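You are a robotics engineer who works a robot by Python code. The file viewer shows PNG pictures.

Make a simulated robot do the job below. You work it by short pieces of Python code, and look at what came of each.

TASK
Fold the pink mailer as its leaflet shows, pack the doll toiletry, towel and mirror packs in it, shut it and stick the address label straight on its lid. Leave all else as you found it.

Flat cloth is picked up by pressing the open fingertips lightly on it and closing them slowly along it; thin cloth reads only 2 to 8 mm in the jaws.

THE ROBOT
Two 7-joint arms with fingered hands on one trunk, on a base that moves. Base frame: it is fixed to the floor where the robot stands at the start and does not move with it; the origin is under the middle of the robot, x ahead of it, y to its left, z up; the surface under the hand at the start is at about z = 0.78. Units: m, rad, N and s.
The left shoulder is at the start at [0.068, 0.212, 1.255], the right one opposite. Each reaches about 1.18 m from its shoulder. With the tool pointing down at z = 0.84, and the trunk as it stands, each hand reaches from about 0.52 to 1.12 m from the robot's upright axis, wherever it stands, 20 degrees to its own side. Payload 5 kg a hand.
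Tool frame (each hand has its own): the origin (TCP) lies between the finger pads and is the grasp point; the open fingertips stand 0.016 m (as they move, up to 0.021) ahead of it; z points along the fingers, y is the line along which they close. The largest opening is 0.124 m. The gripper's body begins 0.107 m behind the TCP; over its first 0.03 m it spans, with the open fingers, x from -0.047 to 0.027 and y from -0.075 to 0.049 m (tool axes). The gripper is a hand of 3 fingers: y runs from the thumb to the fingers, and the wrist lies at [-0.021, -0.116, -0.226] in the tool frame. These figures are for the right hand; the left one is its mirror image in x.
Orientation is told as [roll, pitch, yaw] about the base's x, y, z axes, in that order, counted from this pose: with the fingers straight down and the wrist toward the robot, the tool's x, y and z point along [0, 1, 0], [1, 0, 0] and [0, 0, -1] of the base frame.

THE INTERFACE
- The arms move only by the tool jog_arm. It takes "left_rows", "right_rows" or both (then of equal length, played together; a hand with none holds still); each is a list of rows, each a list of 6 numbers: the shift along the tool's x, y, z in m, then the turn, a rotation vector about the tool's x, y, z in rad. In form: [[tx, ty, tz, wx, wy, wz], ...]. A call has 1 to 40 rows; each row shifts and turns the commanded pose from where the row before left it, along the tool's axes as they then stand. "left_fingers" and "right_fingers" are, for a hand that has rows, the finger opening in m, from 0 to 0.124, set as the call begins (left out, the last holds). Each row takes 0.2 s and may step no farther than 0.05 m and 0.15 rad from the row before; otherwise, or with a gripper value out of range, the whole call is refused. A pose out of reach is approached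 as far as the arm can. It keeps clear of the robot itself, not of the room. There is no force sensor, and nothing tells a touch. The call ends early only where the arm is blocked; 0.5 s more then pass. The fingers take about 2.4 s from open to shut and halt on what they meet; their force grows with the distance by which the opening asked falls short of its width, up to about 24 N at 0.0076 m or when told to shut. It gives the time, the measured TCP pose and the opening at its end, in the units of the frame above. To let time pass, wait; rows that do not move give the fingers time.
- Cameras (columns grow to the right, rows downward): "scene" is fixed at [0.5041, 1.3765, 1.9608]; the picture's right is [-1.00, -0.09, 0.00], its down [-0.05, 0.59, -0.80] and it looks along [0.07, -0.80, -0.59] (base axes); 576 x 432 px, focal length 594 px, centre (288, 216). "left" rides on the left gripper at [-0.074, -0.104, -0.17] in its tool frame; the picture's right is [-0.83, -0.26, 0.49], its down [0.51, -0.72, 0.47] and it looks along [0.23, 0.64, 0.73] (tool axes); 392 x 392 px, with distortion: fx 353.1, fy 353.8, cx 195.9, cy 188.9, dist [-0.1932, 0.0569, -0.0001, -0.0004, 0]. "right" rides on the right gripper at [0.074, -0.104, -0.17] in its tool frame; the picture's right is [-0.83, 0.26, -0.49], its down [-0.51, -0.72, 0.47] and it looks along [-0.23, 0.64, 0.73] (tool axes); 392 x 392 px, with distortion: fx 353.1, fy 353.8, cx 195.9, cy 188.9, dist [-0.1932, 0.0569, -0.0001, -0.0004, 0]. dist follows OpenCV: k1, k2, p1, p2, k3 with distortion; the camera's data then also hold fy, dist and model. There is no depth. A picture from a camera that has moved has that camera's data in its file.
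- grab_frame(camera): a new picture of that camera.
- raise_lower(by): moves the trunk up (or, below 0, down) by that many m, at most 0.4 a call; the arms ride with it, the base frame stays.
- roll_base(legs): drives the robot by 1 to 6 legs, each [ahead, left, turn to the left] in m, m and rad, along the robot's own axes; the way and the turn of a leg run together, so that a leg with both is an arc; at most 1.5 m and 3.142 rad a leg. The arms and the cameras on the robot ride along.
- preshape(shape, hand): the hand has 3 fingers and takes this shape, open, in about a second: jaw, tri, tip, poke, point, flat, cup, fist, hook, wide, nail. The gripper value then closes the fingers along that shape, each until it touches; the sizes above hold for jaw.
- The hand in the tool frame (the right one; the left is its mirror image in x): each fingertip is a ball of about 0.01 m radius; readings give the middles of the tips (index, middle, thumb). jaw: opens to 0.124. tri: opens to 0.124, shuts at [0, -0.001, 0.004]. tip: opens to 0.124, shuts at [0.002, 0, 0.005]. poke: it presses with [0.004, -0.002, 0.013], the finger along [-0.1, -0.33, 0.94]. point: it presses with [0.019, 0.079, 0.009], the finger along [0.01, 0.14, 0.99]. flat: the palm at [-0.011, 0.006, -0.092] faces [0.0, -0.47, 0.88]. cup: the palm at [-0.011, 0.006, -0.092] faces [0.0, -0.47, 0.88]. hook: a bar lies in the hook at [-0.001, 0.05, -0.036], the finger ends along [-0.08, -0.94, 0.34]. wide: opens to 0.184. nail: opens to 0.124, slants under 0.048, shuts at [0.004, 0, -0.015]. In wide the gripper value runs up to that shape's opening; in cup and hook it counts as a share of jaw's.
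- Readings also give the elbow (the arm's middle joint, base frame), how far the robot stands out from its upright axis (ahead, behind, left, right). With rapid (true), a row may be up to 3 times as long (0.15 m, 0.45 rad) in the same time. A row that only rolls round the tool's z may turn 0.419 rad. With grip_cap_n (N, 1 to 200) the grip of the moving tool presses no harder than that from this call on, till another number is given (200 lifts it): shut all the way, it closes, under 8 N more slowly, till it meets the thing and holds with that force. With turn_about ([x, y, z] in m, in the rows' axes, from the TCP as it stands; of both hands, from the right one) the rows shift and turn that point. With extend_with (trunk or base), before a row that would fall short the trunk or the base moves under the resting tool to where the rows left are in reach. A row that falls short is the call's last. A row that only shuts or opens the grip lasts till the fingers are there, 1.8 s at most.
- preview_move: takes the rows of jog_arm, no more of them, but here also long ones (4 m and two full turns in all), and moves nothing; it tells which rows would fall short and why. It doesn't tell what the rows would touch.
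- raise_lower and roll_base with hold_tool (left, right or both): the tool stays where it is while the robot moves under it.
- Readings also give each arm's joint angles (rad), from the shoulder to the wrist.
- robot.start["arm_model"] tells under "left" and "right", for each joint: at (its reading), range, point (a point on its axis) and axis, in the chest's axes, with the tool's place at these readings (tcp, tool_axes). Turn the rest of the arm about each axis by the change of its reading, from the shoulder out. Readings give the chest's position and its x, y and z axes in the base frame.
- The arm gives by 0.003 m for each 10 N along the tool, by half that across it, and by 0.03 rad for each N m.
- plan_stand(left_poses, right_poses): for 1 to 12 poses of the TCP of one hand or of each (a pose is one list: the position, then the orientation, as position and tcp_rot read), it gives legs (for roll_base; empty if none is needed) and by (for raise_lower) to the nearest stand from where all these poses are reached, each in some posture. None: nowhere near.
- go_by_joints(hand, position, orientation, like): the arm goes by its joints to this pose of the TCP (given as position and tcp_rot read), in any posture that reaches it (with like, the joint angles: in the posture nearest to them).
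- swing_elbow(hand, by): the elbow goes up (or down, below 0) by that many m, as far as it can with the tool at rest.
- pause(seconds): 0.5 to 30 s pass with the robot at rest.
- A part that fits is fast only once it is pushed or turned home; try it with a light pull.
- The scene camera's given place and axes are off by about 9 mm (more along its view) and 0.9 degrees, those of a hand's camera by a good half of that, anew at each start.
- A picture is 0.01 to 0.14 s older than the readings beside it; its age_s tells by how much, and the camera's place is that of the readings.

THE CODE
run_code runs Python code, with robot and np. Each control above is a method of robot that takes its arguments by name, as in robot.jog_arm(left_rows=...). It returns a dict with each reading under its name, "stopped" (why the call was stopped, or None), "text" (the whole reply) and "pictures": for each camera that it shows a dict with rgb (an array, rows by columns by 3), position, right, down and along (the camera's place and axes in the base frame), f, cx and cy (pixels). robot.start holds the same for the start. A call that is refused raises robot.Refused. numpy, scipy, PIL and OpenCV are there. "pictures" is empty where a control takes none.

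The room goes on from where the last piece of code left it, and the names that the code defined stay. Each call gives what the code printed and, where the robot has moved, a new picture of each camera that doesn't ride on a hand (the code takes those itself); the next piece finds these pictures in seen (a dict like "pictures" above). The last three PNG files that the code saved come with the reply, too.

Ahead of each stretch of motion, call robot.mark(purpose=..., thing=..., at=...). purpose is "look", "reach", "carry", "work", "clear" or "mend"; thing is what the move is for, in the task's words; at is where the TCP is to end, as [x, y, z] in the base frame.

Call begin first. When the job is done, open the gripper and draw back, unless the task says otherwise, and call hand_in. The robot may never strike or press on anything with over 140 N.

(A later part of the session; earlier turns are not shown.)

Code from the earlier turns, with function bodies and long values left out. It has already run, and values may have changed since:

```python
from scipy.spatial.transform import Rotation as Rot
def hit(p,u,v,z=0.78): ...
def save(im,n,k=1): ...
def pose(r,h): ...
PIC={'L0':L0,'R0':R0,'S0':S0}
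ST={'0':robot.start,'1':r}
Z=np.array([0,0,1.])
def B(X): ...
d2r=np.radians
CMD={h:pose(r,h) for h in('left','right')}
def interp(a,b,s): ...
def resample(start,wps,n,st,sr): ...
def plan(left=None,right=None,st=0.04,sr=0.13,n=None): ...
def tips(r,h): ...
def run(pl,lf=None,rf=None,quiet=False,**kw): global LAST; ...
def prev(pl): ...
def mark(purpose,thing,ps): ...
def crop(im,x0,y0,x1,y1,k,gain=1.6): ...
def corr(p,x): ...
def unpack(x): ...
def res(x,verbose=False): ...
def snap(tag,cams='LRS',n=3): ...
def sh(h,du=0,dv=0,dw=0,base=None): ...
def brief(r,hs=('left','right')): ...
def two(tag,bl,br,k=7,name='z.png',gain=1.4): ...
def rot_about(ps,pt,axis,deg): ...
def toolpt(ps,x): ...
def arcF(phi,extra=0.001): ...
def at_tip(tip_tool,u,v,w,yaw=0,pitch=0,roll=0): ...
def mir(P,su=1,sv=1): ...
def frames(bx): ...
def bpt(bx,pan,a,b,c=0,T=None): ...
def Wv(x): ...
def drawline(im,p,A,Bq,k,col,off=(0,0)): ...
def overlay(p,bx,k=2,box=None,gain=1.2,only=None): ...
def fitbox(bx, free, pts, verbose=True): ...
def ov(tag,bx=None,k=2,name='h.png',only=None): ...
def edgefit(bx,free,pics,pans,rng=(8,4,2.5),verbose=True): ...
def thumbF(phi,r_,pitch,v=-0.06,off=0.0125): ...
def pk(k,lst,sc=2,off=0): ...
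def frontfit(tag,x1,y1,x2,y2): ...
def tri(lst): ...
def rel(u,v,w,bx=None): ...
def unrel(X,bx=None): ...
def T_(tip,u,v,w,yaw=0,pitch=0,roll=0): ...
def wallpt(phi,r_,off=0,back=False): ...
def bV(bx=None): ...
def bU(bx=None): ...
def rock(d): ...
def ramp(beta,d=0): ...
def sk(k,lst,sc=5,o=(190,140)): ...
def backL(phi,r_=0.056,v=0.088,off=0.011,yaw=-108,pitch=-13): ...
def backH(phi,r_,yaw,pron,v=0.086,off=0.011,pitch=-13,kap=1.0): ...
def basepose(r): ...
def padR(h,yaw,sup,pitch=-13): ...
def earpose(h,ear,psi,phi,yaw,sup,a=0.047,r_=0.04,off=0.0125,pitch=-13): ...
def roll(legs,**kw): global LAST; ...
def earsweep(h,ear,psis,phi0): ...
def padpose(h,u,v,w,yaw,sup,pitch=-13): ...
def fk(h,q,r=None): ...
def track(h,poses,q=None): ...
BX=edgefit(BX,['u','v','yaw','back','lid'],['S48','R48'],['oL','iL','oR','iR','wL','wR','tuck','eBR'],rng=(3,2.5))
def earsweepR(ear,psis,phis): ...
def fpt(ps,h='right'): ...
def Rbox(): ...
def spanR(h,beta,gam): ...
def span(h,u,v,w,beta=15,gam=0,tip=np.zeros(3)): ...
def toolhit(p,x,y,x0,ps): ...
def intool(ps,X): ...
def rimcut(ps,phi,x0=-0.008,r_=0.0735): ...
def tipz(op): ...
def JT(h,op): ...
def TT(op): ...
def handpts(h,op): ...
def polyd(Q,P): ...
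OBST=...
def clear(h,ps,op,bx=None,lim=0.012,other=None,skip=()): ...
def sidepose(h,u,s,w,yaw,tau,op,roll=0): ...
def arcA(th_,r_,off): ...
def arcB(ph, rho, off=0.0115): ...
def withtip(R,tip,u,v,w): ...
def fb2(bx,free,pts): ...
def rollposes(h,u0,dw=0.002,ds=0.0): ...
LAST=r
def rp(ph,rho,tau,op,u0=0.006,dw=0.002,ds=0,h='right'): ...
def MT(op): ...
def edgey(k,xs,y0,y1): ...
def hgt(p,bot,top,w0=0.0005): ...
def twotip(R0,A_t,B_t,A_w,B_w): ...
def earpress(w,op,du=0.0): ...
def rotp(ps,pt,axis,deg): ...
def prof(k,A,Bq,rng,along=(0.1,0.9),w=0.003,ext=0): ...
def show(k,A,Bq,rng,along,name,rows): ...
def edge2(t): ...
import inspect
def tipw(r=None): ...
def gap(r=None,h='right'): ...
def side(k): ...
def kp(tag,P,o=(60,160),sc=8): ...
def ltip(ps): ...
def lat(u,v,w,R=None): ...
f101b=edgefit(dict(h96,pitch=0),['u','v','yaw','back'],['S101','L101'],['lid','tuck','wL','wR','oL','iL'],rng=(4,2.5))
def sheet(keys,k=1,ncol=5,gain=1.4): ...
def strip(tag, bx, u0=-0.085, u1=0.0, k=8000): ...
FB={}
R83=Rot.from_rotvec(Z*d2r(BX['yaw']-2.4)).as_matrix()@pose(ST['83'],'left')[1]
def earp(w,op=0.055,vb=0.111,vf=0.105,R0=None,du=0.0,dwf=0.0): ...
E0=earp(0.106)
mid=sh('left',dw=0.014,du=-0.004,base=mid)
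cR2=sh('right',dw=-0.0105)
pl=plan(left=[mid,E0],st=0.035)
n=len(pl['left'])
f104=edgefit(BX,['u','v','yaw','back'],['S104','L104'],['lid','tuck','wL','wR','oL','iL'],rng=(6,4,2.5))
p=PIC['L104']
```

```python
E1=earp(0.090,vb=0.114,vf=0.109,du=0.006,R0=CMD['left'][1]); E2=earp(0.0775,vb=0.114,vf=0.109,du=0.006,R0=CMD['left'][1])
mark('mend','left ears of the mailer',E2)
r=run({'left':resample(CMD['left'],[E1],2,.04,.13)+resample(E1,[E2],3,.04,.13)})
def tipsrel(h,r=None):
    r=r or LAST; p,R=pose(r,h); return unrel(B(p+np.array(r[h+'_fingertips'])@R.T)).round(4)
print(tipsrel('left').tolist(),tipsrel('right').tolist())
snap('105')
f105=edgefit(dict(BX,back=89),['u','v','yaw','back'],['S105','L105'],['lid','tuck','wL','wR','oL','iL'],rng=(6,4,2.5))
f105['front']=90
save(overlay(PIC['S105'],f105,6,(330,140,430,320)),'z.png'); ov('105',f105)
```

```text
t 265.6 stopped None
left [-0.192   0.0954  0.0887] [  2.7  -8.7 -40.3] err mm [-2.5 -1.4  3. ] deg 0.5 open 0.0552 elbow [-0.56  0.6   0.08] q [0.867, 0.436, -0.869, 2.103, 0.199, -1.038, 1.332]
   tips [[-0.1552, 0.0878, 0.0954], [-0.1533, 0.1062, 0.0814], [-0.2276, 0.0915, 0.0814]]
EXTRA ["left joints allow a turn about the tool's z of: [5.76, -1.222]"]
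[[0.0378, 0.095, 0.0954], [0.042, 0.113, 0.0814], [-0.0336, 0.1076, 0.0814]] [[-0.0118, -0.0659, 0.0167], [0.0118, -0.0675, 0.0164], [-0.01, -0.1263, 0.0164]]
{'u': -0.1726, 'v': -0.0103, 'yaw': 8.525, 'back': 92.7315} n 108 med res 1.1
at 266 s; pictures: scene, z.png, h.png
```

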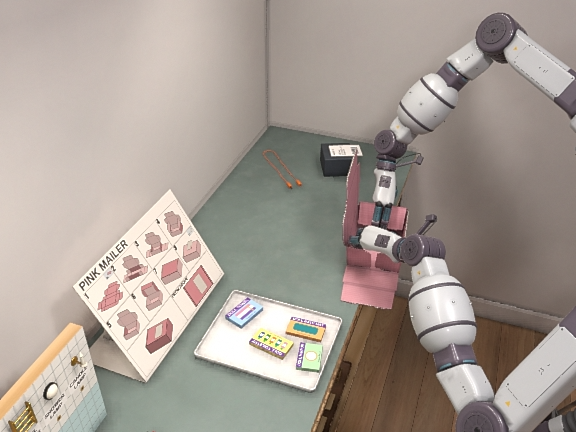

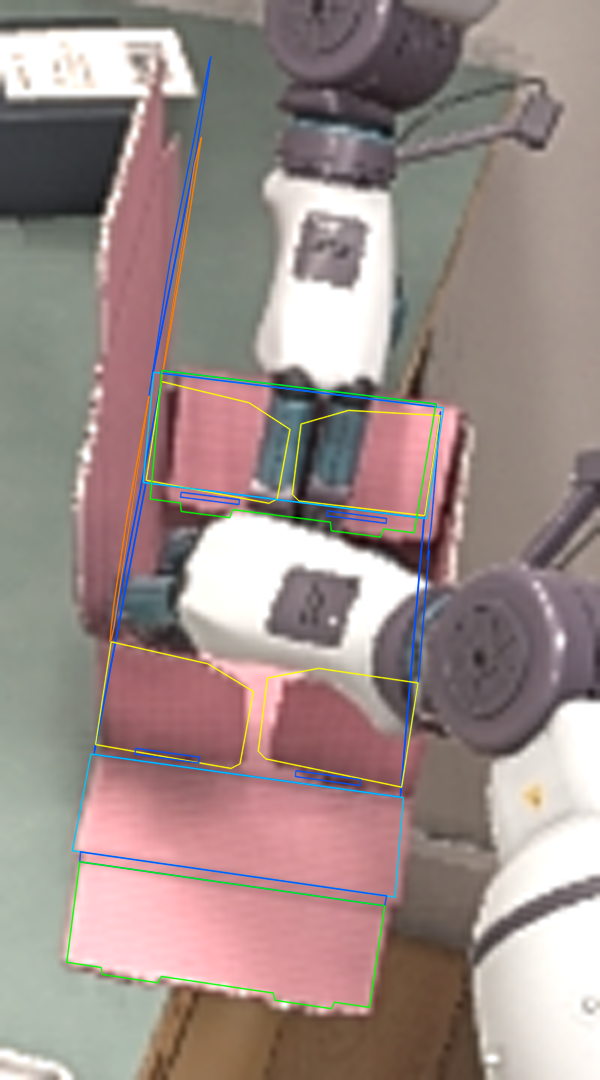

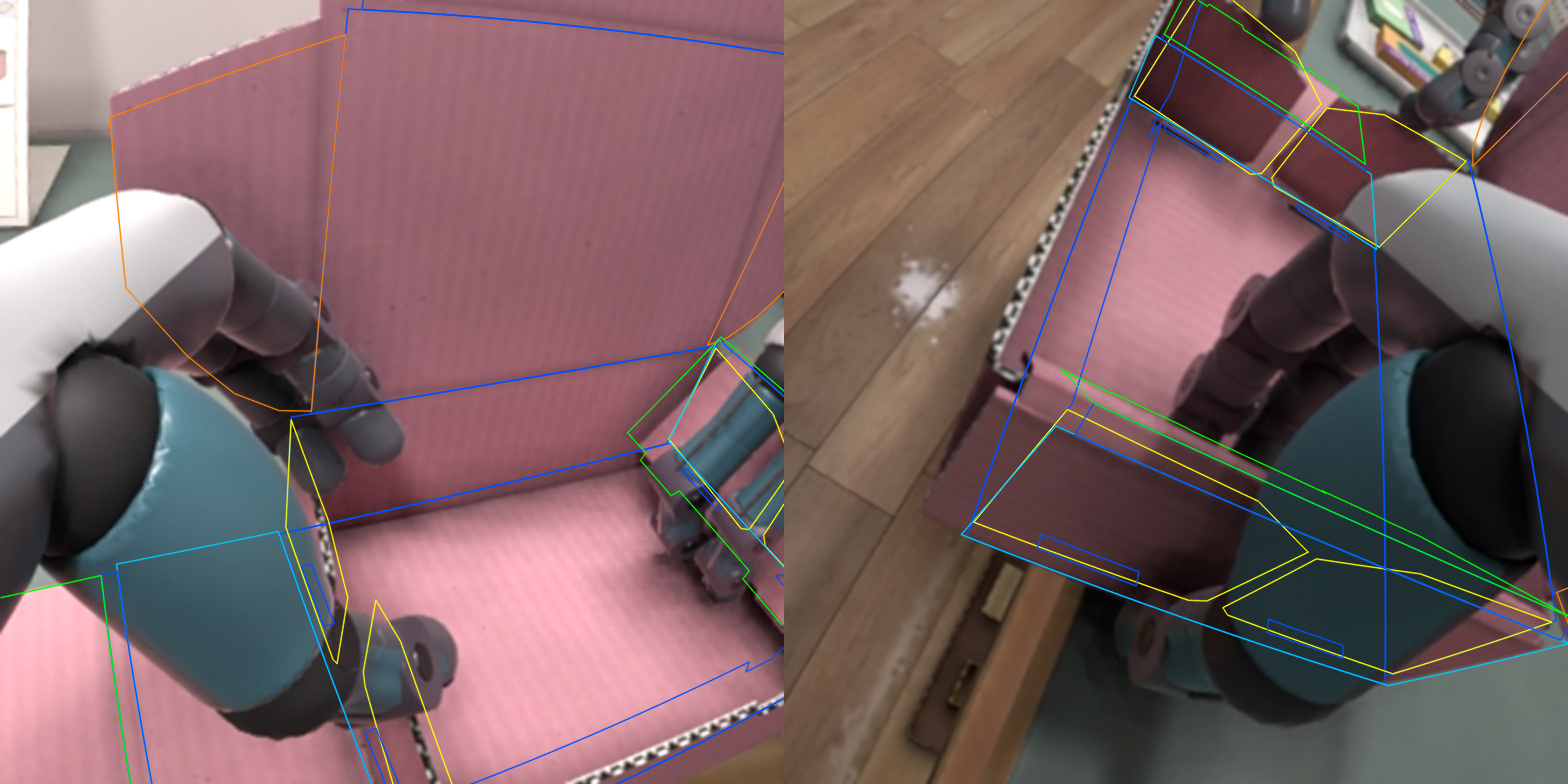

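```python
f105=edgefit(BX,['u','v','yaw','back'],['S105','L105'],['lid','tuck','wL','wR','oL','iL'],rng=(4,2.5))
save(np.hstack([crop(PIC['R104']['rgb'],60,0,360,270,3,1.5),crop(PIC['R105']['rgb'],60,0,360,270,3,1.5)]),'z.png'); ov('105',f105)
```

```text
{'u': -0.1795, 'v': -0.0086, 'yaw': 6.4749, 'back': 85.8593} n 132 med res 0.34
at 266 s; pictures: z.png, h.png
```

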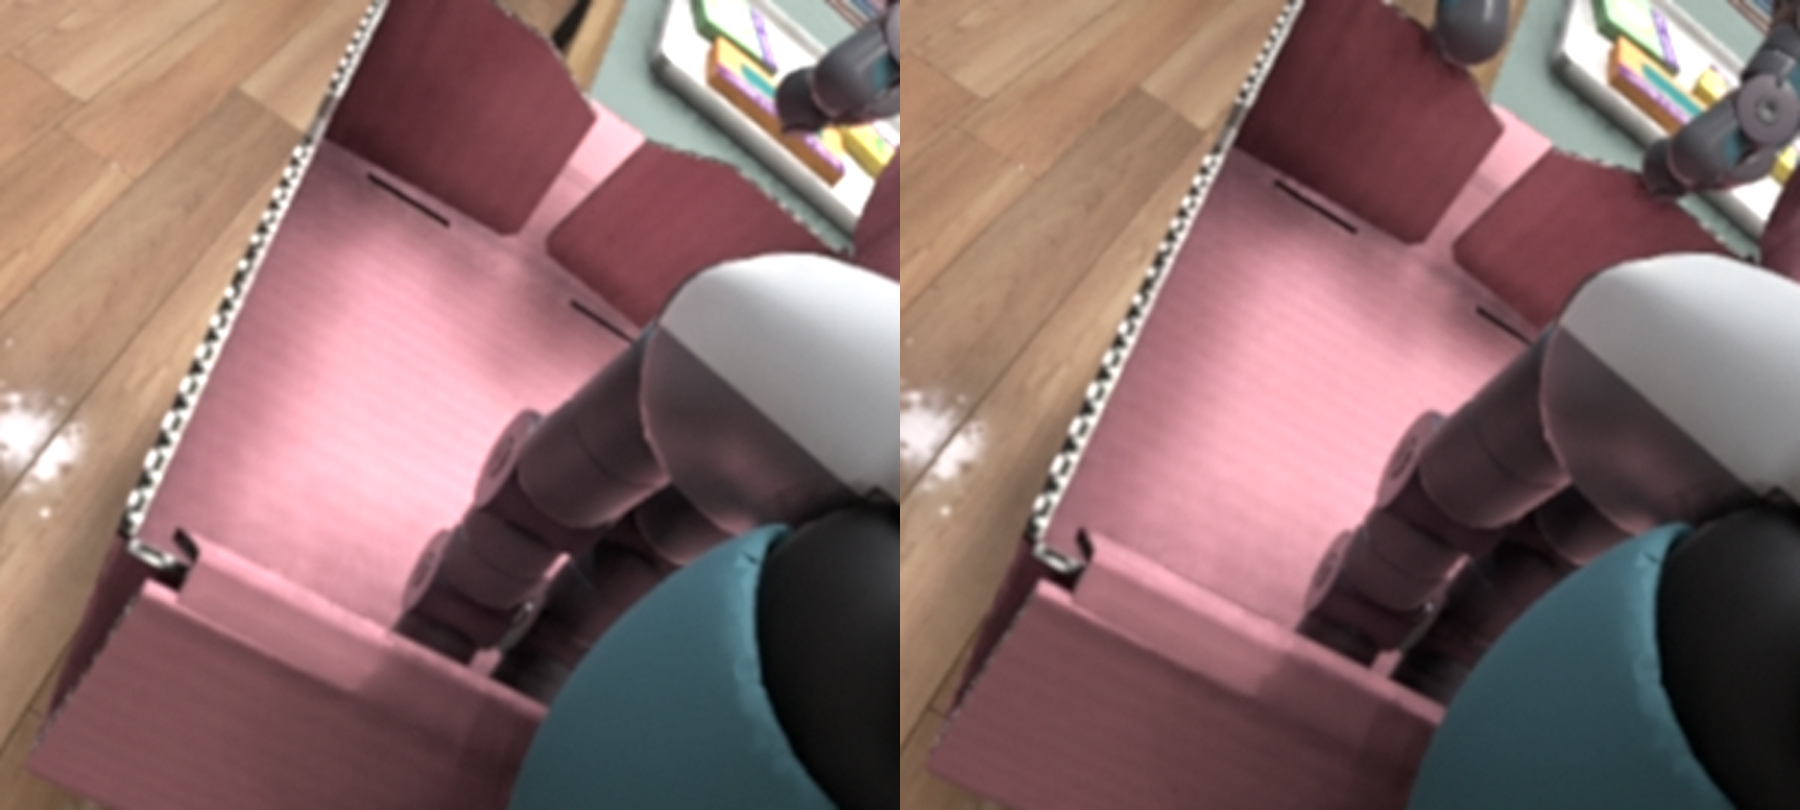

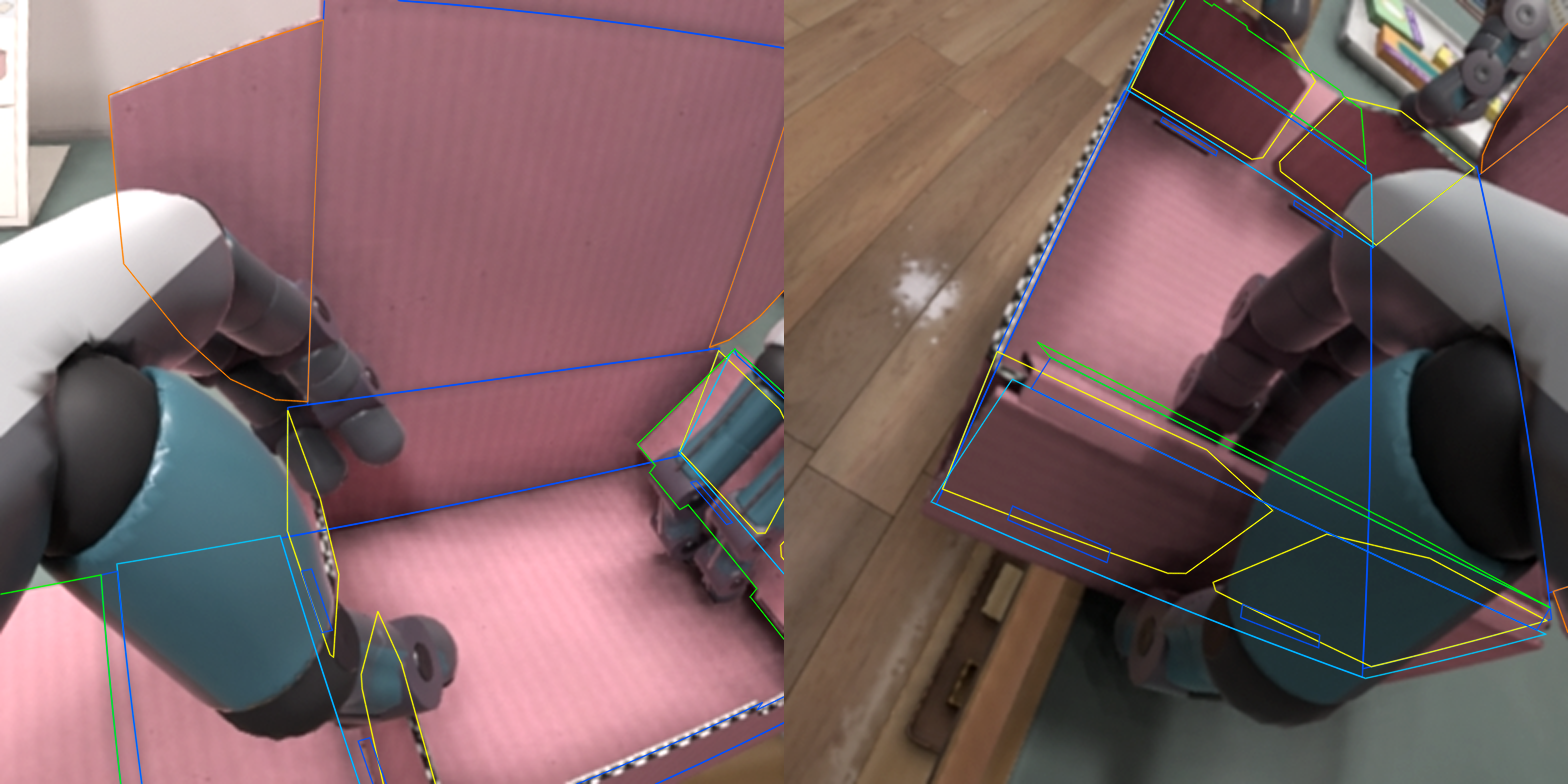

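```python
BX.update({k:f105[k] for k in('u','v','yaw')}); BX['v']-=0.0015; BX.update(back=89,front=89)
def thp(h,x,w,tau,op,u=0.0,yaw=87):
    k=1 if h=='left' else -1
    return T_(TT(op),u,k*(0.116-x),w,-k*yaw,-tau,0)
def fing(h,ps,op):
    X=unrel(B(ps[0]+np.array([JT(h,op),TT(op)])@ps[1].T)); k=1 if h=='left' else -1
    return [(round(a[0],4),round(0.116-k*a[1],4),round(a[2],4)) for a in X]
print(fing('right',CMD['right'],0.041),tipsrel('right'))
W1=thp('right',-0.0125,0.024,0,0.085,u=-0.006); W2=thp('right',-0.0145,0.058,21,0.085,u=-0.003)
E3=earp(0.073,vb=0.114,vf=0.109,du=0.006,R0=CMD['left'][1])
pl={'right':resample(CMD['right'],[W1],4,.04,.13)+resample(W1,[W2],5,.04,.13),'left':resample(CMD['left'],[E3],2,.04,.13)+[E3]*7}
b_=dict(BX,oR=88,bR=40,iR=72)
for i,p in enumerate(pl['right']):
    op=min(0.085,0.042+0.0105*(i+1)); print(i,fing('right',p,op),clear('right',p,op,b_,other=(E3,0.055),lim=0.008))
prev(pl)
```

```text
[(np.float64(-0.0001), np.float64(0.0449), np.float64(0.0168)), (np.float64(-0.0089), np.float64(-0.0159), np.float64(0.0167))] [[-0.0125 -0.0669  0.0167]
 [ 0.0111 -0.0682  0.0164]
 [-0.01   -0.1272  0.0164]]
0 [(np.float64(0.0009), np.float64(0.057), np.float64(0.0184)), (np.float64(-0.0083), np.float64(-0.0153), np.float64(0.0184))] mid-iR:-10 thT-oR:3 idxT-base:5 th-bR:6 idxT-table:7
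1 [(np.float64(0.0019), np.float64(0.0687), np.float64(0.02)), (np.float64(-0.0076), np.float64(-0.0142), np.float64(0.0202))] mid-iR:-0 th-oR:2 th-bR:2 idxT-base:6 thT-eFR:7
2 [(np.float64(0.0027), np.float64(0.0803), np.float64(0.0215)), (np.float64(-0.0068), np.float64(-0.0131), np.float64(0.0221))] th-oR:-2 th-bR:-2 th-iR:1 th-eFR:5
3 [(np.float64(0.0035), np.float64(0.0919), np.float64(0.023)), (np.float64(-0.006), np.float64(-0.012), np.float64(0.024))] th-oR:-6 th-bR:-6 th-iR:-3 th-eFR:2
4 [(np.float64(0.0041), np.float64(0.0913), np.float64(0.0374)), (np.float64(-0.0054), np.float64(-0.0135), np.float64(0.0307))] th-oR:-1 th-bR:-0 th-iR:3 thT-eFR:6
5 [(np.float64(0.0046), np.float64(0.0898), np.float64(0.0518)), (np.float64(-0.0048), np.float64(-0.0141), np.float64(0.0374))] thT-oR:2 th-bR:3 thT-eFR:7 th-iR:7
6 [(np.float64(0.0051), np.float64(0.0881), np.float64(0.0662)), (np.float64(-0.0042), np.float64(-0.0145), np.float64(0.0442))] thT-oR:2 th-bR:5 thT-eFR:7
7 [(np.float64(0.0057), np.float64(0.0861), np.float64(0.0805)), (np.float64(-0.0036), np.float64(-0.0146), np.float64(0.051))] thT-oR:2 th-bR:6 thT-eFR:8
8 [(np.float64(0.0062), np.float64(0.0838), np.float64(0.0948)), (np.float64(-0.003), np.float64(-0.0145), np.float64(0.058))] thT-oR:1 thT-bR:5 thT-eFR:8
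every row is in reach
left fingertips at the last pose, as now bent (base frame): [[0.403, -0.017, 0.868], [0.41, 0.0, 0.854], [0.334, 0.006, 0.854]]
right fingertips at the last pose, as now bent (base frame): [[0.337, -0.153, 0.868], [0.361, -0.158, 0.868], [0.334, -0.21, 0.847]]
at 266 s; pictures: scene
```

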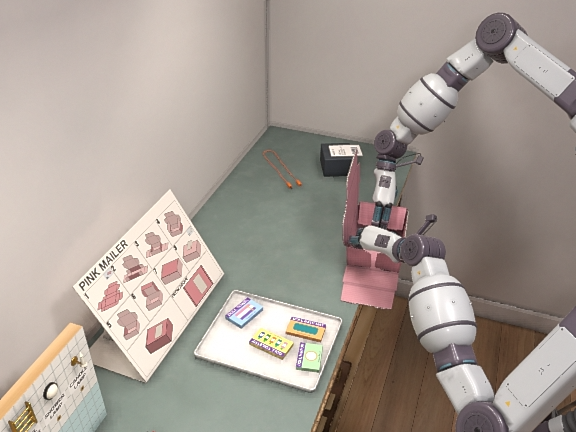

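```python
W1=thp('right',-0.016,0.023,9,0.085,u=-0.006); W2=thp('right',-0.0165,0.058,21,0.085,u=-0.003)
pl={'right':resample(CMD['right'],[W1],4,.04,.13)+resample(W1,[W2],4,.04,.13),'left':resample(CMD['left'],[E3],2,.04,.13)+[E3]*6}
for i,p in enumerate(pl['right']):
    op=min(0.085,0.042+0.0105*(i+1)); print(i,np.array(fing('right',p,op)).tolist(),clear('right',p,op,b_,other=(E3,0.055),lim=0.006))
mark('mend','right inner wall of the mailer',W2)
r=run(pl,rf=0.085)
print(tipsrel('left').tolist(),tipsrel('right').tolist())
snap('106')
f106=edgefit(dict(BX,back=87),['u','v','yaw','back'],['S106','L106'],['lid','tuck','wL','wR','oL','iL'],rng=(4,2.5))
f106.update(front=88,oR=88,bR=40,iR=72)
save(overlay(PIC['S106'],f106,6,(330,140,430,320)),'z.png'); ov('106',f106)
```

```text
0 [[0.0009, 0.056, 0.0216], [-0.0083, -0.0163, 0.0188]] mid-iR:-10 thT-oR:4
1 [[0.0018, 0.0665, 0.0269], [-0.0076, -0.0161, 0.0206]] mid-iR:-6 thT-oR:4
2 [[0.0027, 0.077, 0.0324], [-0.0068, -0.0159, 0.022]] mid-iR:2 thT-oR:4
3 [[0.0034, 0.0873, 0.0384], [-0.006, -0.0155, 0.0231]] thT-oR:3 th-bR:5
4 [[0.0041, 0.0865, 0.0526], [-0.0053, -0.0163, 0.0317]] thT-oR:4
5 [[0.0048, 0.0851, 0.0667], [-0.0045, -0.0165, 0.0404]] thT-oR:4
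6 [[0.0055, 0.0835, 0.0808], [-0.0038, -0.0166, 0.0492]] thT-oR:4
7 [[0.0062, 0.0818, 0.0948], [-0.003, -0.0165, 0.058]] thT-oR:3
t 268.4 stopped None
right [-0.1727 -0.0939  0.0801] [ 93.5 -20.7  -0.1] err mm [-2.3  0.1 -0.2] deg 0.3 open 0.086 elbow [-0.45 -0.37  0.55] q [-0.763, 2.22, 0.457, 1.543, 0.11, 0.97, 0.944]
   tips [[-0.1856, -0.0437, 0.0944], [-0.1596, -0.0424, 0.0938], [-0.1691, -0.1415, 0.0576]]
left [-0.1906  0.0984  0.0854] [  2.3  -9.5 -40.3] err mm [-3.7  0.6  4.2] deg 1.2 open 0.0552 elbow [-0.56  0.61  0.08] q [0.864, 0.443, -0.869, 2.093, 0.199, -1.012, 1.321]
   tips [[-0.154, 0.0906, 0.0926], [-0.1514, 0.1084, 0.0788], [-0.2282, 0.0946, 0.0769]]
EXTRA ["left joints allow a turn about the tool's z of: [5.76, -1.222]", "right joints allow a turn about the tool's z of: [4.538, -6.283]"]
[[0.0368, 0.0973, 0.0926], [0.0413, 0.1146, 0.0788], [-0.0366, 0.1096, 0.0769]] [[-0.0098, -0.0327, 0.0944], [0.0161, -0.0343, 0.0938], [-0.0045, -0.1317, 0.0576]]
{'u': -0.1588, 'v': -0.0036, 'yaw': 8.0002, 'back': 94.0221} n 150 med res 1.21
at 268 s; pictures: scene, z.png, h.png
```

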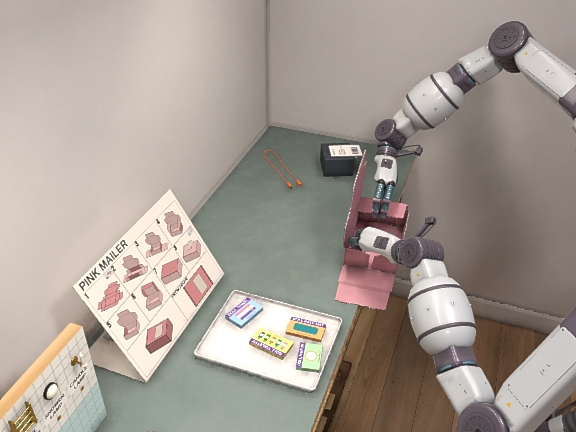

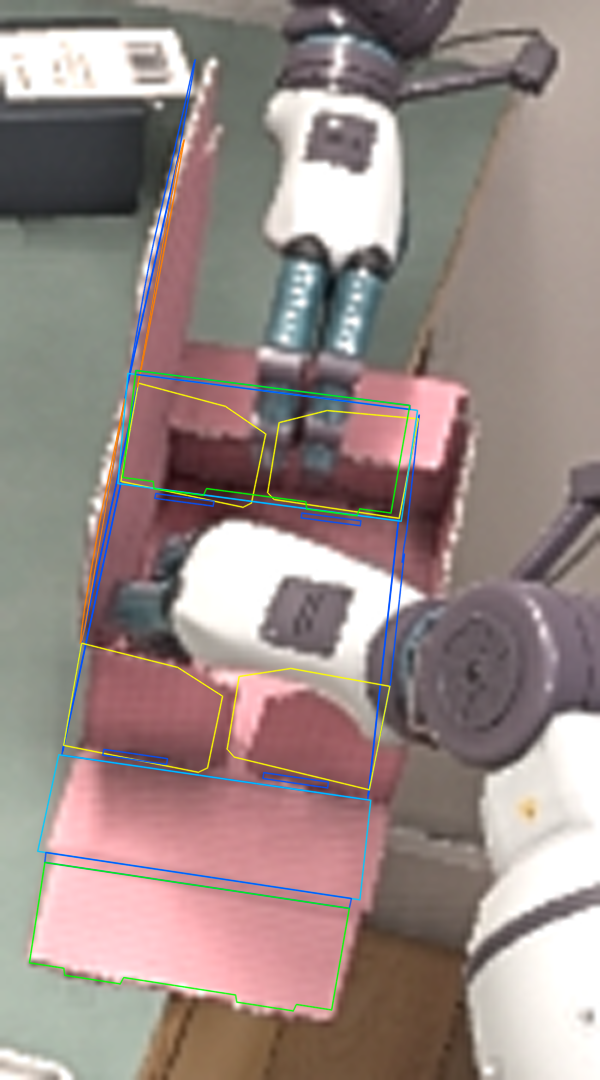

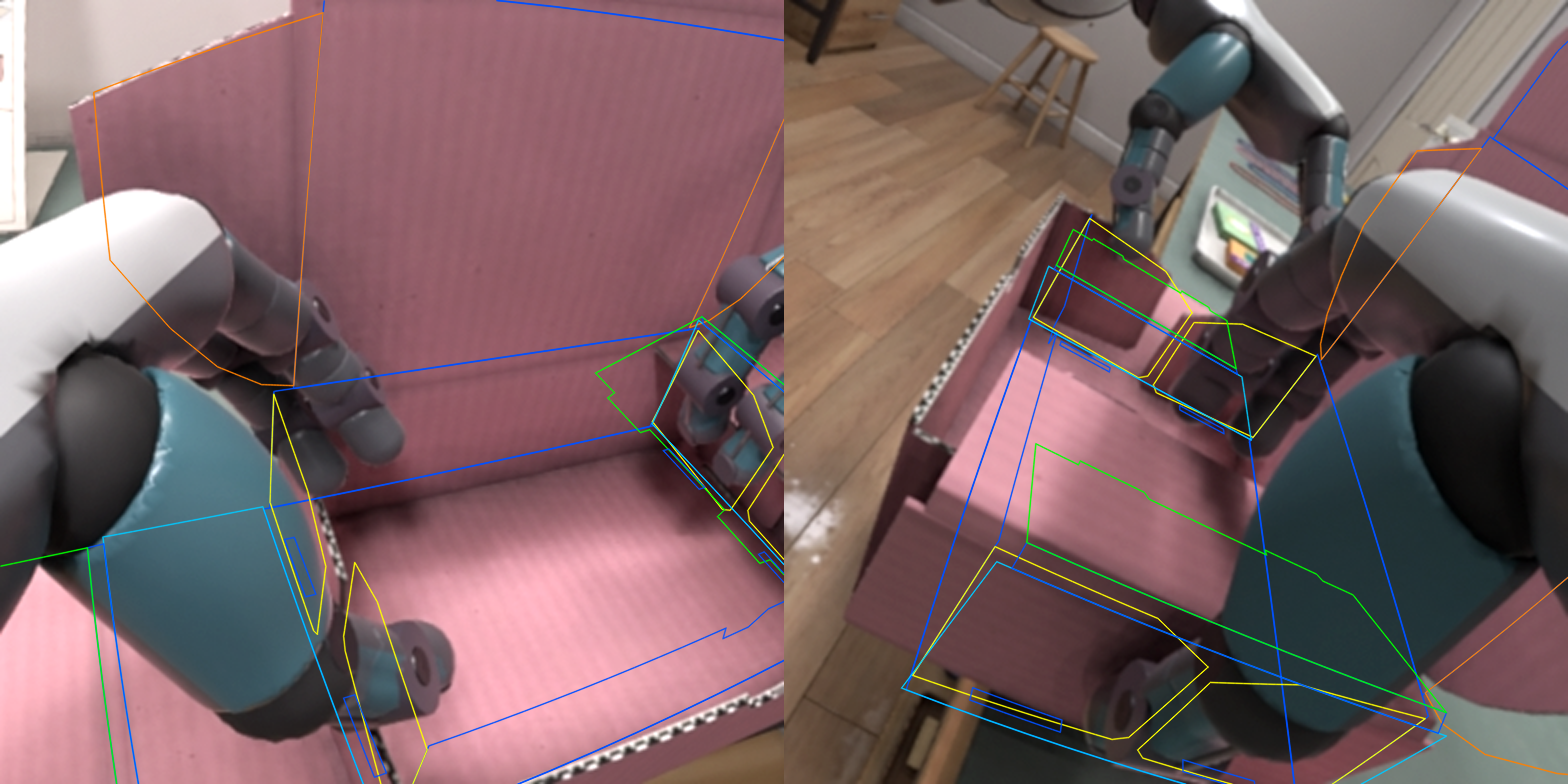

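```python
src=inspect.getsource(edgefit).replace("def edgefit(","def edgefit2(").replace("if len(M)<6: print('few edges',len(M)); return b","if len(M)<6: return b,0,9").replace("    return b\n","    return b,int((abs(s.fun)<0.8).sum()),float(np.median(abs(s.fun)))\n")
exec(src)
def multifit(bx,free,pics,pans,starts,rng=(5,3,2.5)):
    res=[]
    for st in starts:
        b,n,m=edgefit2(dict(bx,**st),free,pics,pans,rng=rng,verbose=False); res.append((n,m,b))
    res.sort(key=lambda a:-a[0])
    for n,m,b in res[:2]: print(n,round(m,2),{k:round(b[k],4) for k in free})
    return res[0][2]
PL=['lid','tuck','wL','wR','oL','iL']
f106=multifit(BX,['u','v','yaw','back'],['S106','L106'],PL,[dict(u=u,yaw=y,back=bk) for u in(-0.182,-0.175) for y in (-1,2,5) for bk in (88,91)])
f106.update(front=88,oR=84,bR=30,iR=70)
save(overlay(PIC['S106'],f106,6,(330,140,430,320)),'z.png'); ov('106',f106)
```

```text
77 0.67 {'u': -0.1738, 'v': -0.0012, 'yaw': 4.4541, 'back': 92.1435}
76 0.73 {'u': -0.1738, 'v': -0.0012, 'yaw': 4.4196, 'back': 92.117}
at 268 s; pictures: z.png, h.png
```

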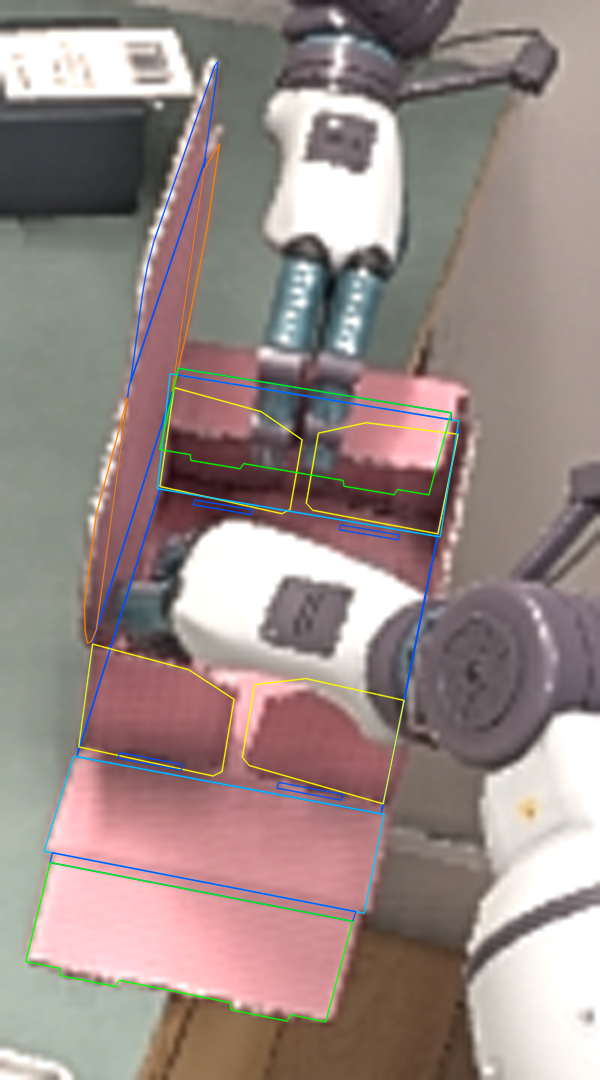

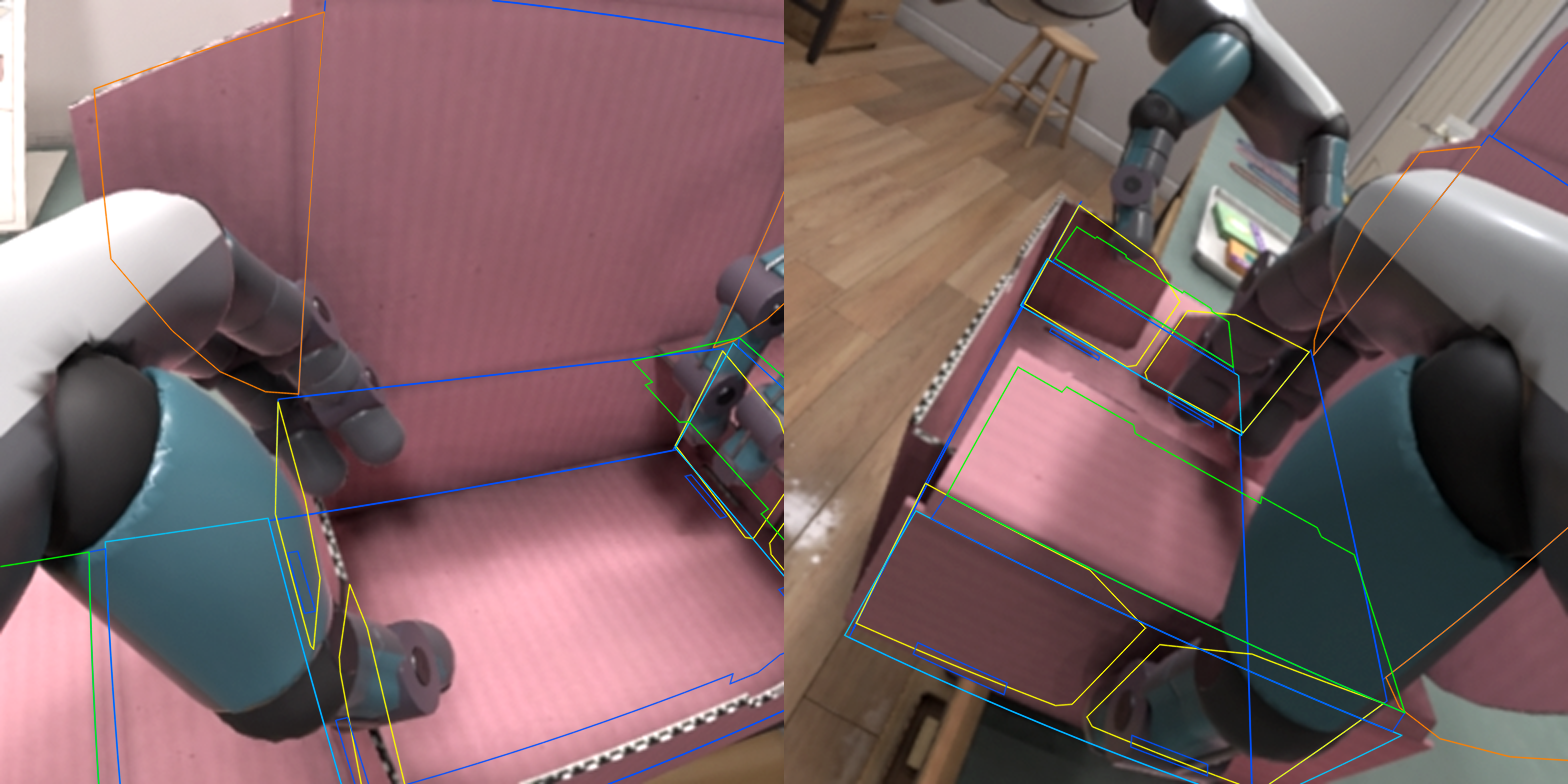

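```python
pts=pk('R106',[('front',-0.1495,0.1125,1062,198),('front',-0.1495,-0.1125,917,430),('oR',-0.0775,-0.1885,908,500),('oR',-0.0775,-0.116,846,612),('iR',-0.0702,-0.265,1017,350),('bR',-0.073,-0.19555,937,487)],off=784)
pts+=pk('L106',[('wL',0.2683,0.1685,70,106)])
pts+=sk('S106',[('iL',0.0702,0.265,28,960),('iL',-0.0702,0.265,336,1017),('tuck',0.364,-0.09,213,62),('bR',0.073,-0.19555,186,342),('bR',-0.073,-0.19555,463,382),('iR',-0.0702,-0.265,440,468),('iR',0.0702,-0.265,172,430)],sc=6,o=(330,140))
g6=dict(f106,roll=-4,pitch=-2,w=0.008,front=82,oL=0)
g6=fitbox(g6,['u','v','yaw','roll','pitch','w','back','front','oR','bR','iR','oL'],pts)
g6=edgefit(g6,['u','v','yaw','roll','pitch','w','back','oL'],['S106','L106'],PL,rng=(3,2.5))
g6=fitbox(g6,['front','oR','bR','iR'],pts)
save(overlay(PIC['S106'],g6,6,(330,140,430,320)),'z.png'); ov('106',g6)
for c in [(0.076,0.116),(-0.076,0.116),(0.076,-0.116),(-0.076,-0.116)]: print(c,bpt(g6,'base',*c).round(4))
```

```text
{'u': -0.1765, 'v': -0.0031, 'yaw': 4.3178, 'roll': -2.863, 'pitch': -0.0302, 'w': 0.004, 'back': 91.3195, 'front': 84.1544, 'oR': 76.9533, 'bR': 15.5586, 'iR': 87.5789, 'oL': 3.9392} res [ 2.9 -1.  -0.2 -0.3 -0.5 -0.3 -1.9  3.1  0.7  0.5  0.3  0.2 -1.1  0.   0.6 -0.3 -0.8  0.3 -0.1 -0.9  0.5  0.5 -0.3  1.3 -0.1  0.2 -0.3 -1. ]
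{'u': -0.1736, 'v': -0.0084, 'yaw': 4.1091, 'roll': -4.7747, 'pitch': 0.4662, 'w': 0.0103, 'back': 92.9092, 'oL': 1.9365} n 134 med res 0.56
{'front': 79.7484, 'oR': 72.6636, 'bR': 102.7907, 'iR': 3.6691} res [  1.7  -3.1   0.2 -14.4   7.1   0.1   3.2   1.9   5.8   1.9   7.6   0.9  -1.7   1.4  -0.3   0.1  -2.    0.5   0.9  -2.4  -0.2  -0.4  -1.    0.1  -0.9  -0.8
  -1.1  -1.7]
(0.076, 0.116) [-0.1061  0.1124  0.0022]
(-0.076, 0.116) [-0.2577  0.1015  0.0034]
(0.076, -0.116) [-0.0894 -0.1182  0.0215]
(-0.076, -0.116) [-0.241  -0.1291  0.0227]
at 268 s; pictures: z.png, h.png
```

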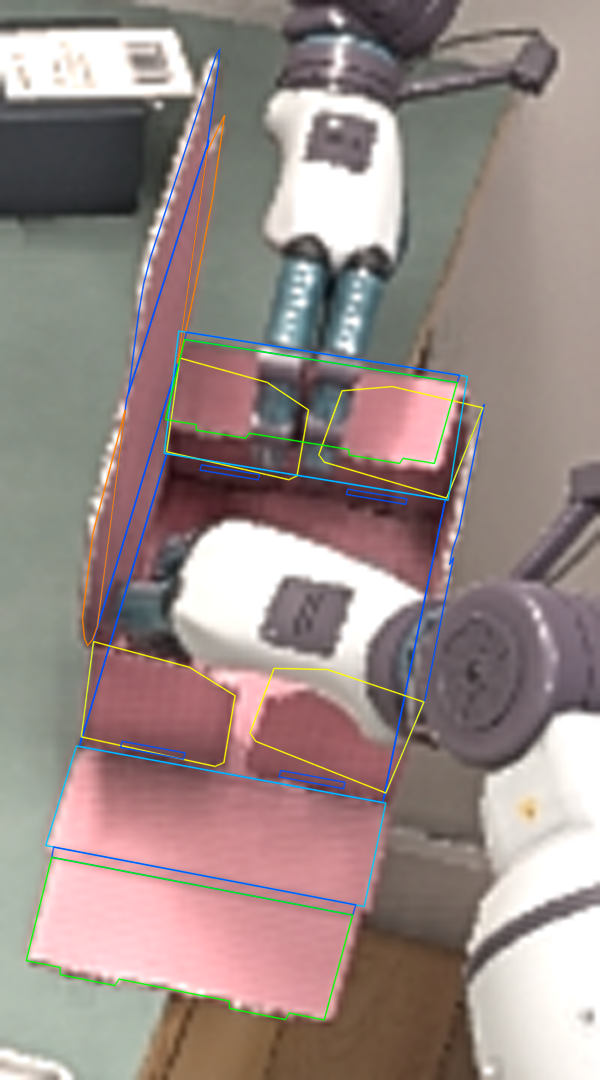

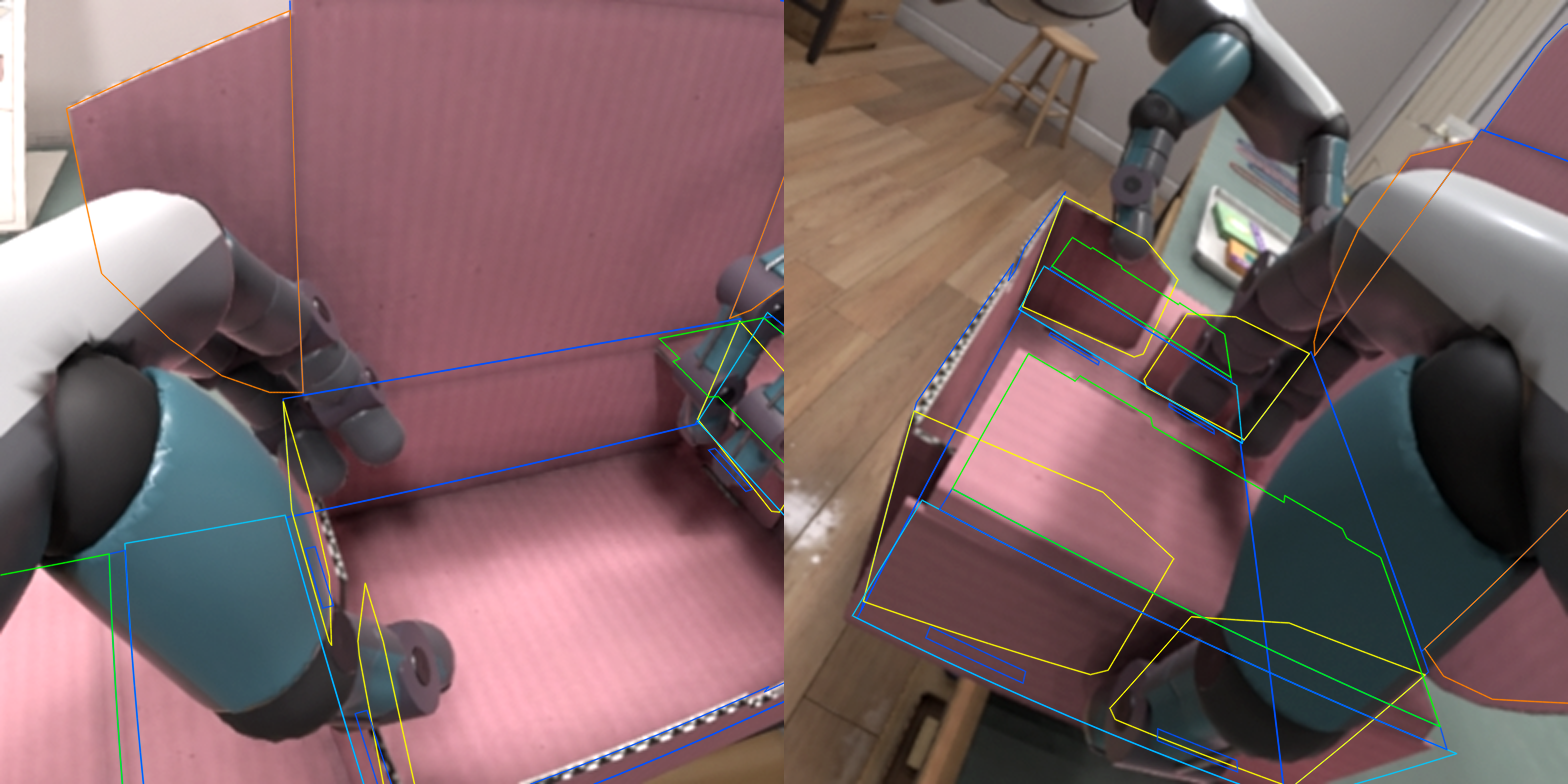

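```python
BX.update(u=-0.1765,v=-0.004,yaw=4.3,back=90,front=85,roll=0,pitch=0,w=0)
P1=thp('right',-0.0165,0.054,22,0.062,u=-0.003); P2=thp('right',-0.0155,0.040,18,0.057,u=-0.003)
for p,op in ((P1,0.062),(P2,0.057)): print(np.array(fing('right',p,op)).tolist())
pl={'right':resample(CMD['right'],[P1],3,.04,.13)+resample(P1,[P2],3,.04,.13),'left':[CMD['left']]*6}
mark('work','right inner wall of the mailer',P2)
r=run(pl,rf=0.057)
print(tipsrel('left').tolist(),tipsrel('right').tolist(),gap())
snap('107')
f107=multifit(BX,['u','v','yaw','back'],['S107','L107'],PL,[dict(u=u,yaw=y,back=bk) for u in(-0.179,-0.175) for y in (3,5) for bk in (88,91)])
f107.update(front=85,oR=88,bR=30,iR=92)
save(overlay(PIC['S107'],f107,6,(330,140,430,320)),'z.png'); ov('107',f107)
```

```text
[[0.005, 0.0599, 0.0839], [-0.003, -0.0165, 0.054]]
[[0.0049, 0.058, 0.0629], [-0.003, -0.0155, 0.04]]
t 270.3 stopped None
right [-0.1693 -0.098   0.0563] [ 91.  -18.1  -0.1] err mm [1.2 1.3 0.9] deg 0.4 open 0.048 elbow [-0.44 -0.37  0.55] q [-0.78, 2.229, 0.443, 1.55, 0.11, 0.897, 0.944]
   tips [[-0.179, -0.0694, 0.0615], [-0.1535, -0.0711, 0.0607], [-0.169, -0.1355, 0.0416]]
left [-0.1895  0.0959  0.0805] [  1.8  -8.5 -40.2] err mm [-2.7 -1.9 -0.7] deg 0.3 open 0.0554 elbow [-0.56  0.61  0.08] q [0.871, 0.443, -0.871, 2.084, 0.218, -1.011, 1.316]
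   tips [[-0.1528, 0.0878, 0.0871], [-0.1503, 0.1055, 0.0733], [-0.2273, 0.0925, 0.0726]]
EXTRA ["left joints allow a turn about the tool's z of: [5.76, -1.222]", "right joints allow a turn about the tool's z of: [4.363, -6.283]"]
[[0.0305, 0.0898, 0.0871], [0.0343, 0.1073, 0.0733], [-0.0434, 0.1, 0.0726]] [[-0.0074, -0.065, 0.0615], [0.0179, -0.0686, 0.0607], [-0.0024, -0.1317, 0.0416]] 0.0482
90 0.37 {'u': -0.175, 'v': 0.0158, 'yaw': 4.2019, 'back': 85.1907}
35 1.36 {'u': -0.1663, 'v': 0.0141, 'yaw': 6.972, 'back': 93.8572}
at 271 s; pictures: scene, z.png, h.png
```

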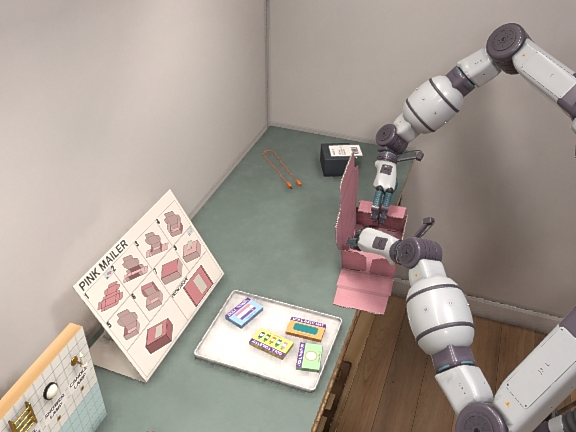

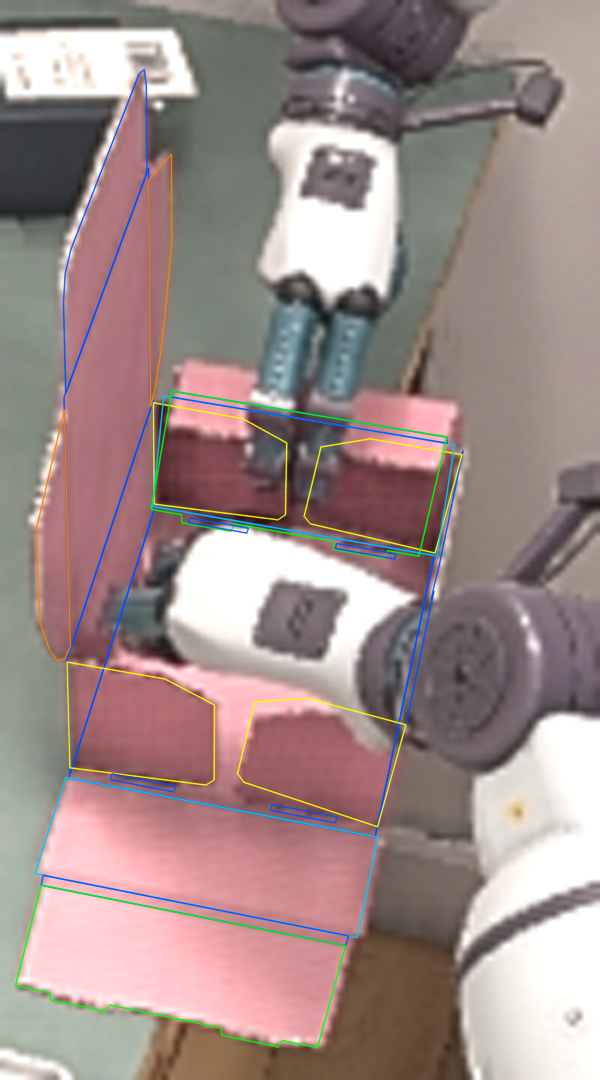

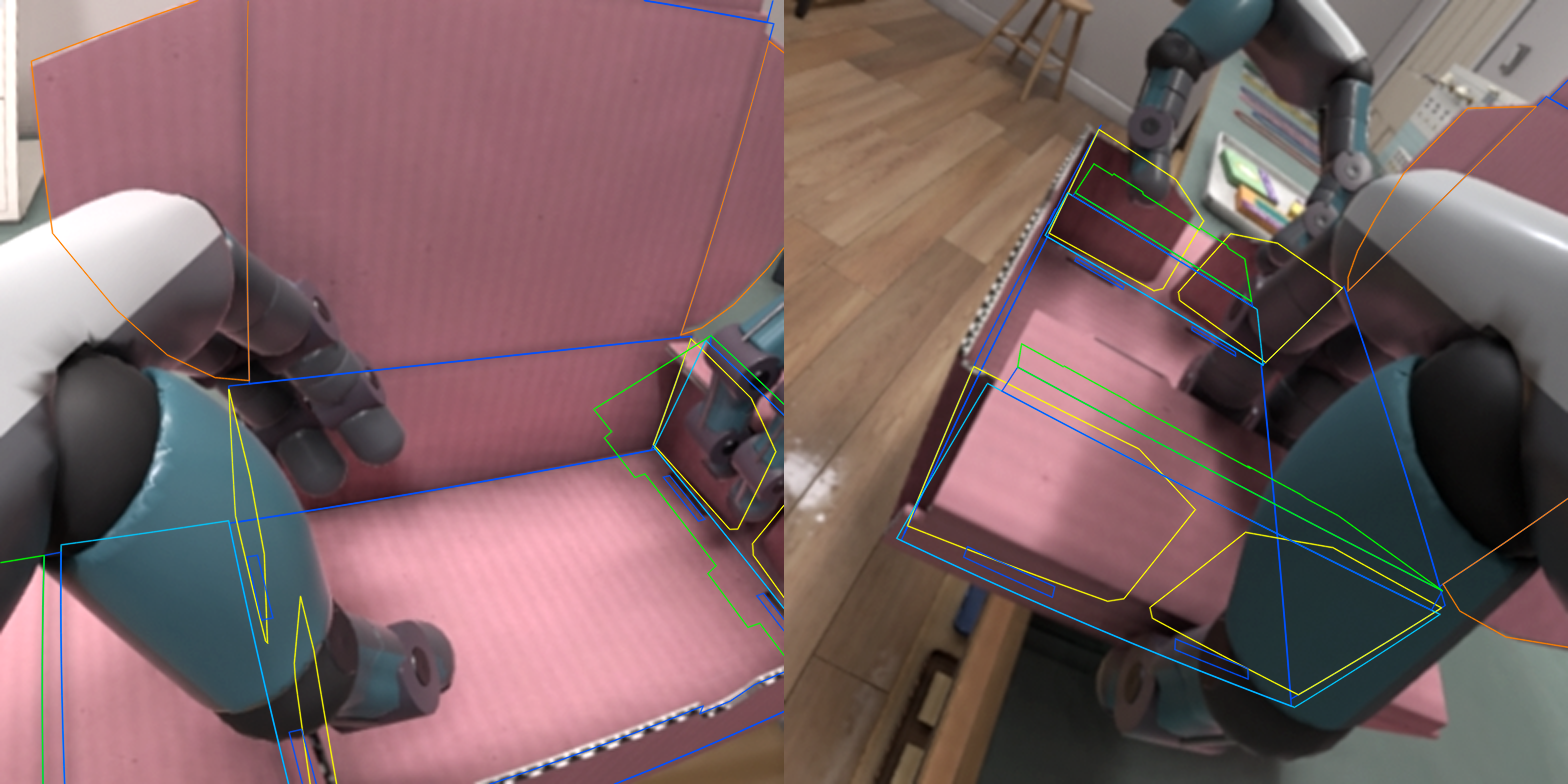

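```python
pts=pk('R107',[('front',-0.1495,0.1125,1090,128),('front',-0.1495,-0.1125,965,355),('oR',-0.0775,-0.1885,900,510),('iR',-0.0702,-0.265,1032,312),('bR',-0.073,-0.19555,935,497),('oR',0.0775,-0.1885,1443,735)],off=784)
pts+=pk('L107',[('wL',0.2683,0.1685,32,62),('iR',0.0702,-0.265,668,341)])
pts+=sk('S107',[('iL',0.0702,0.265,17,985),('iL',-0.0702,0.265,322,1045),('tuck',0.364,-0.09,143,72),('bR',0.073,-0.19555,178,362),('bR',-0.073,-0.19555,462,402),('iR',-0.0702,-0.265,443,470),('iR',0.0702,-0.265,160,428)],sc=6,o=(330,140))
g7=dict(f107,oR=60,bR=20,iR=95)
g7=fitbox(g7,['u','v','yaw','back','front','oR','bR','iR'],pts)
save(overlay(PIC['S107'],g7,6,(330,140,430,320)),'z.png'); ov('107',g7)
BX.update(g7)
print(tipsrel('left').tolist(),tipsrel('right').tolist())
def xs(bx,s='R'):
    k=-1 if s=='R' else 1; o=[]
    for n,b in (('o',0.1885),('b',0.19555),('i',0.265)):
        X=unrel(bpt(bx,n+s,0,k*b),bx); o.append((round(0.116-k*X[1],4),round(X[2],4)))
    return np.array(o).tolist()
print(xs(g7))
save(np.hstack([crop(PIC['L107']['rgb'],300,140,392,300,6,1.8),crop(PIC['S107']['rgb'],350,190,420,240,16,1.6)[:,:1100].repeat(1,0) if False else crop(PIC['R107']['rgb'],40,140,200,300,6,1.8)]),'l.png')
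```

```text
{'u': -0.1792, 'v': 0.0143, 'yaw': 4.1909, 'back': 84.4504, 'front': 85.8716, 'oR': 57.6943, 'bR': 42.4833, 'iR': 73.0099} res [ 2.8 -2.6 -0.  -0.4  1.5  0.4  0.9 -0.   0.2  0.1 -6.7 -0.3  1.5  0.7  2.1  6.2  1.4  0.1  0.9  0.5  0.1 -0.9  2.2  1.  -0.1  1.8 -0.1  0.5  2.5 -0. ]
[[0.0316, 0.0714, 0.0871], [0.0354, 0.0889, 0.0733], [-0.0423, 0.0815, 0.0726]] [[-0.0059, -0.0835, 0.0615], [0.0193, -0.0871, 0.0607], [-0.0008, -0.1502, 0.0416]]
[[-0.0387, 0.0635], [-0.0375, 0.0704], [0.0315, 0.0787]]
at 271 s; pictures: z.png, h.png, l.png
```

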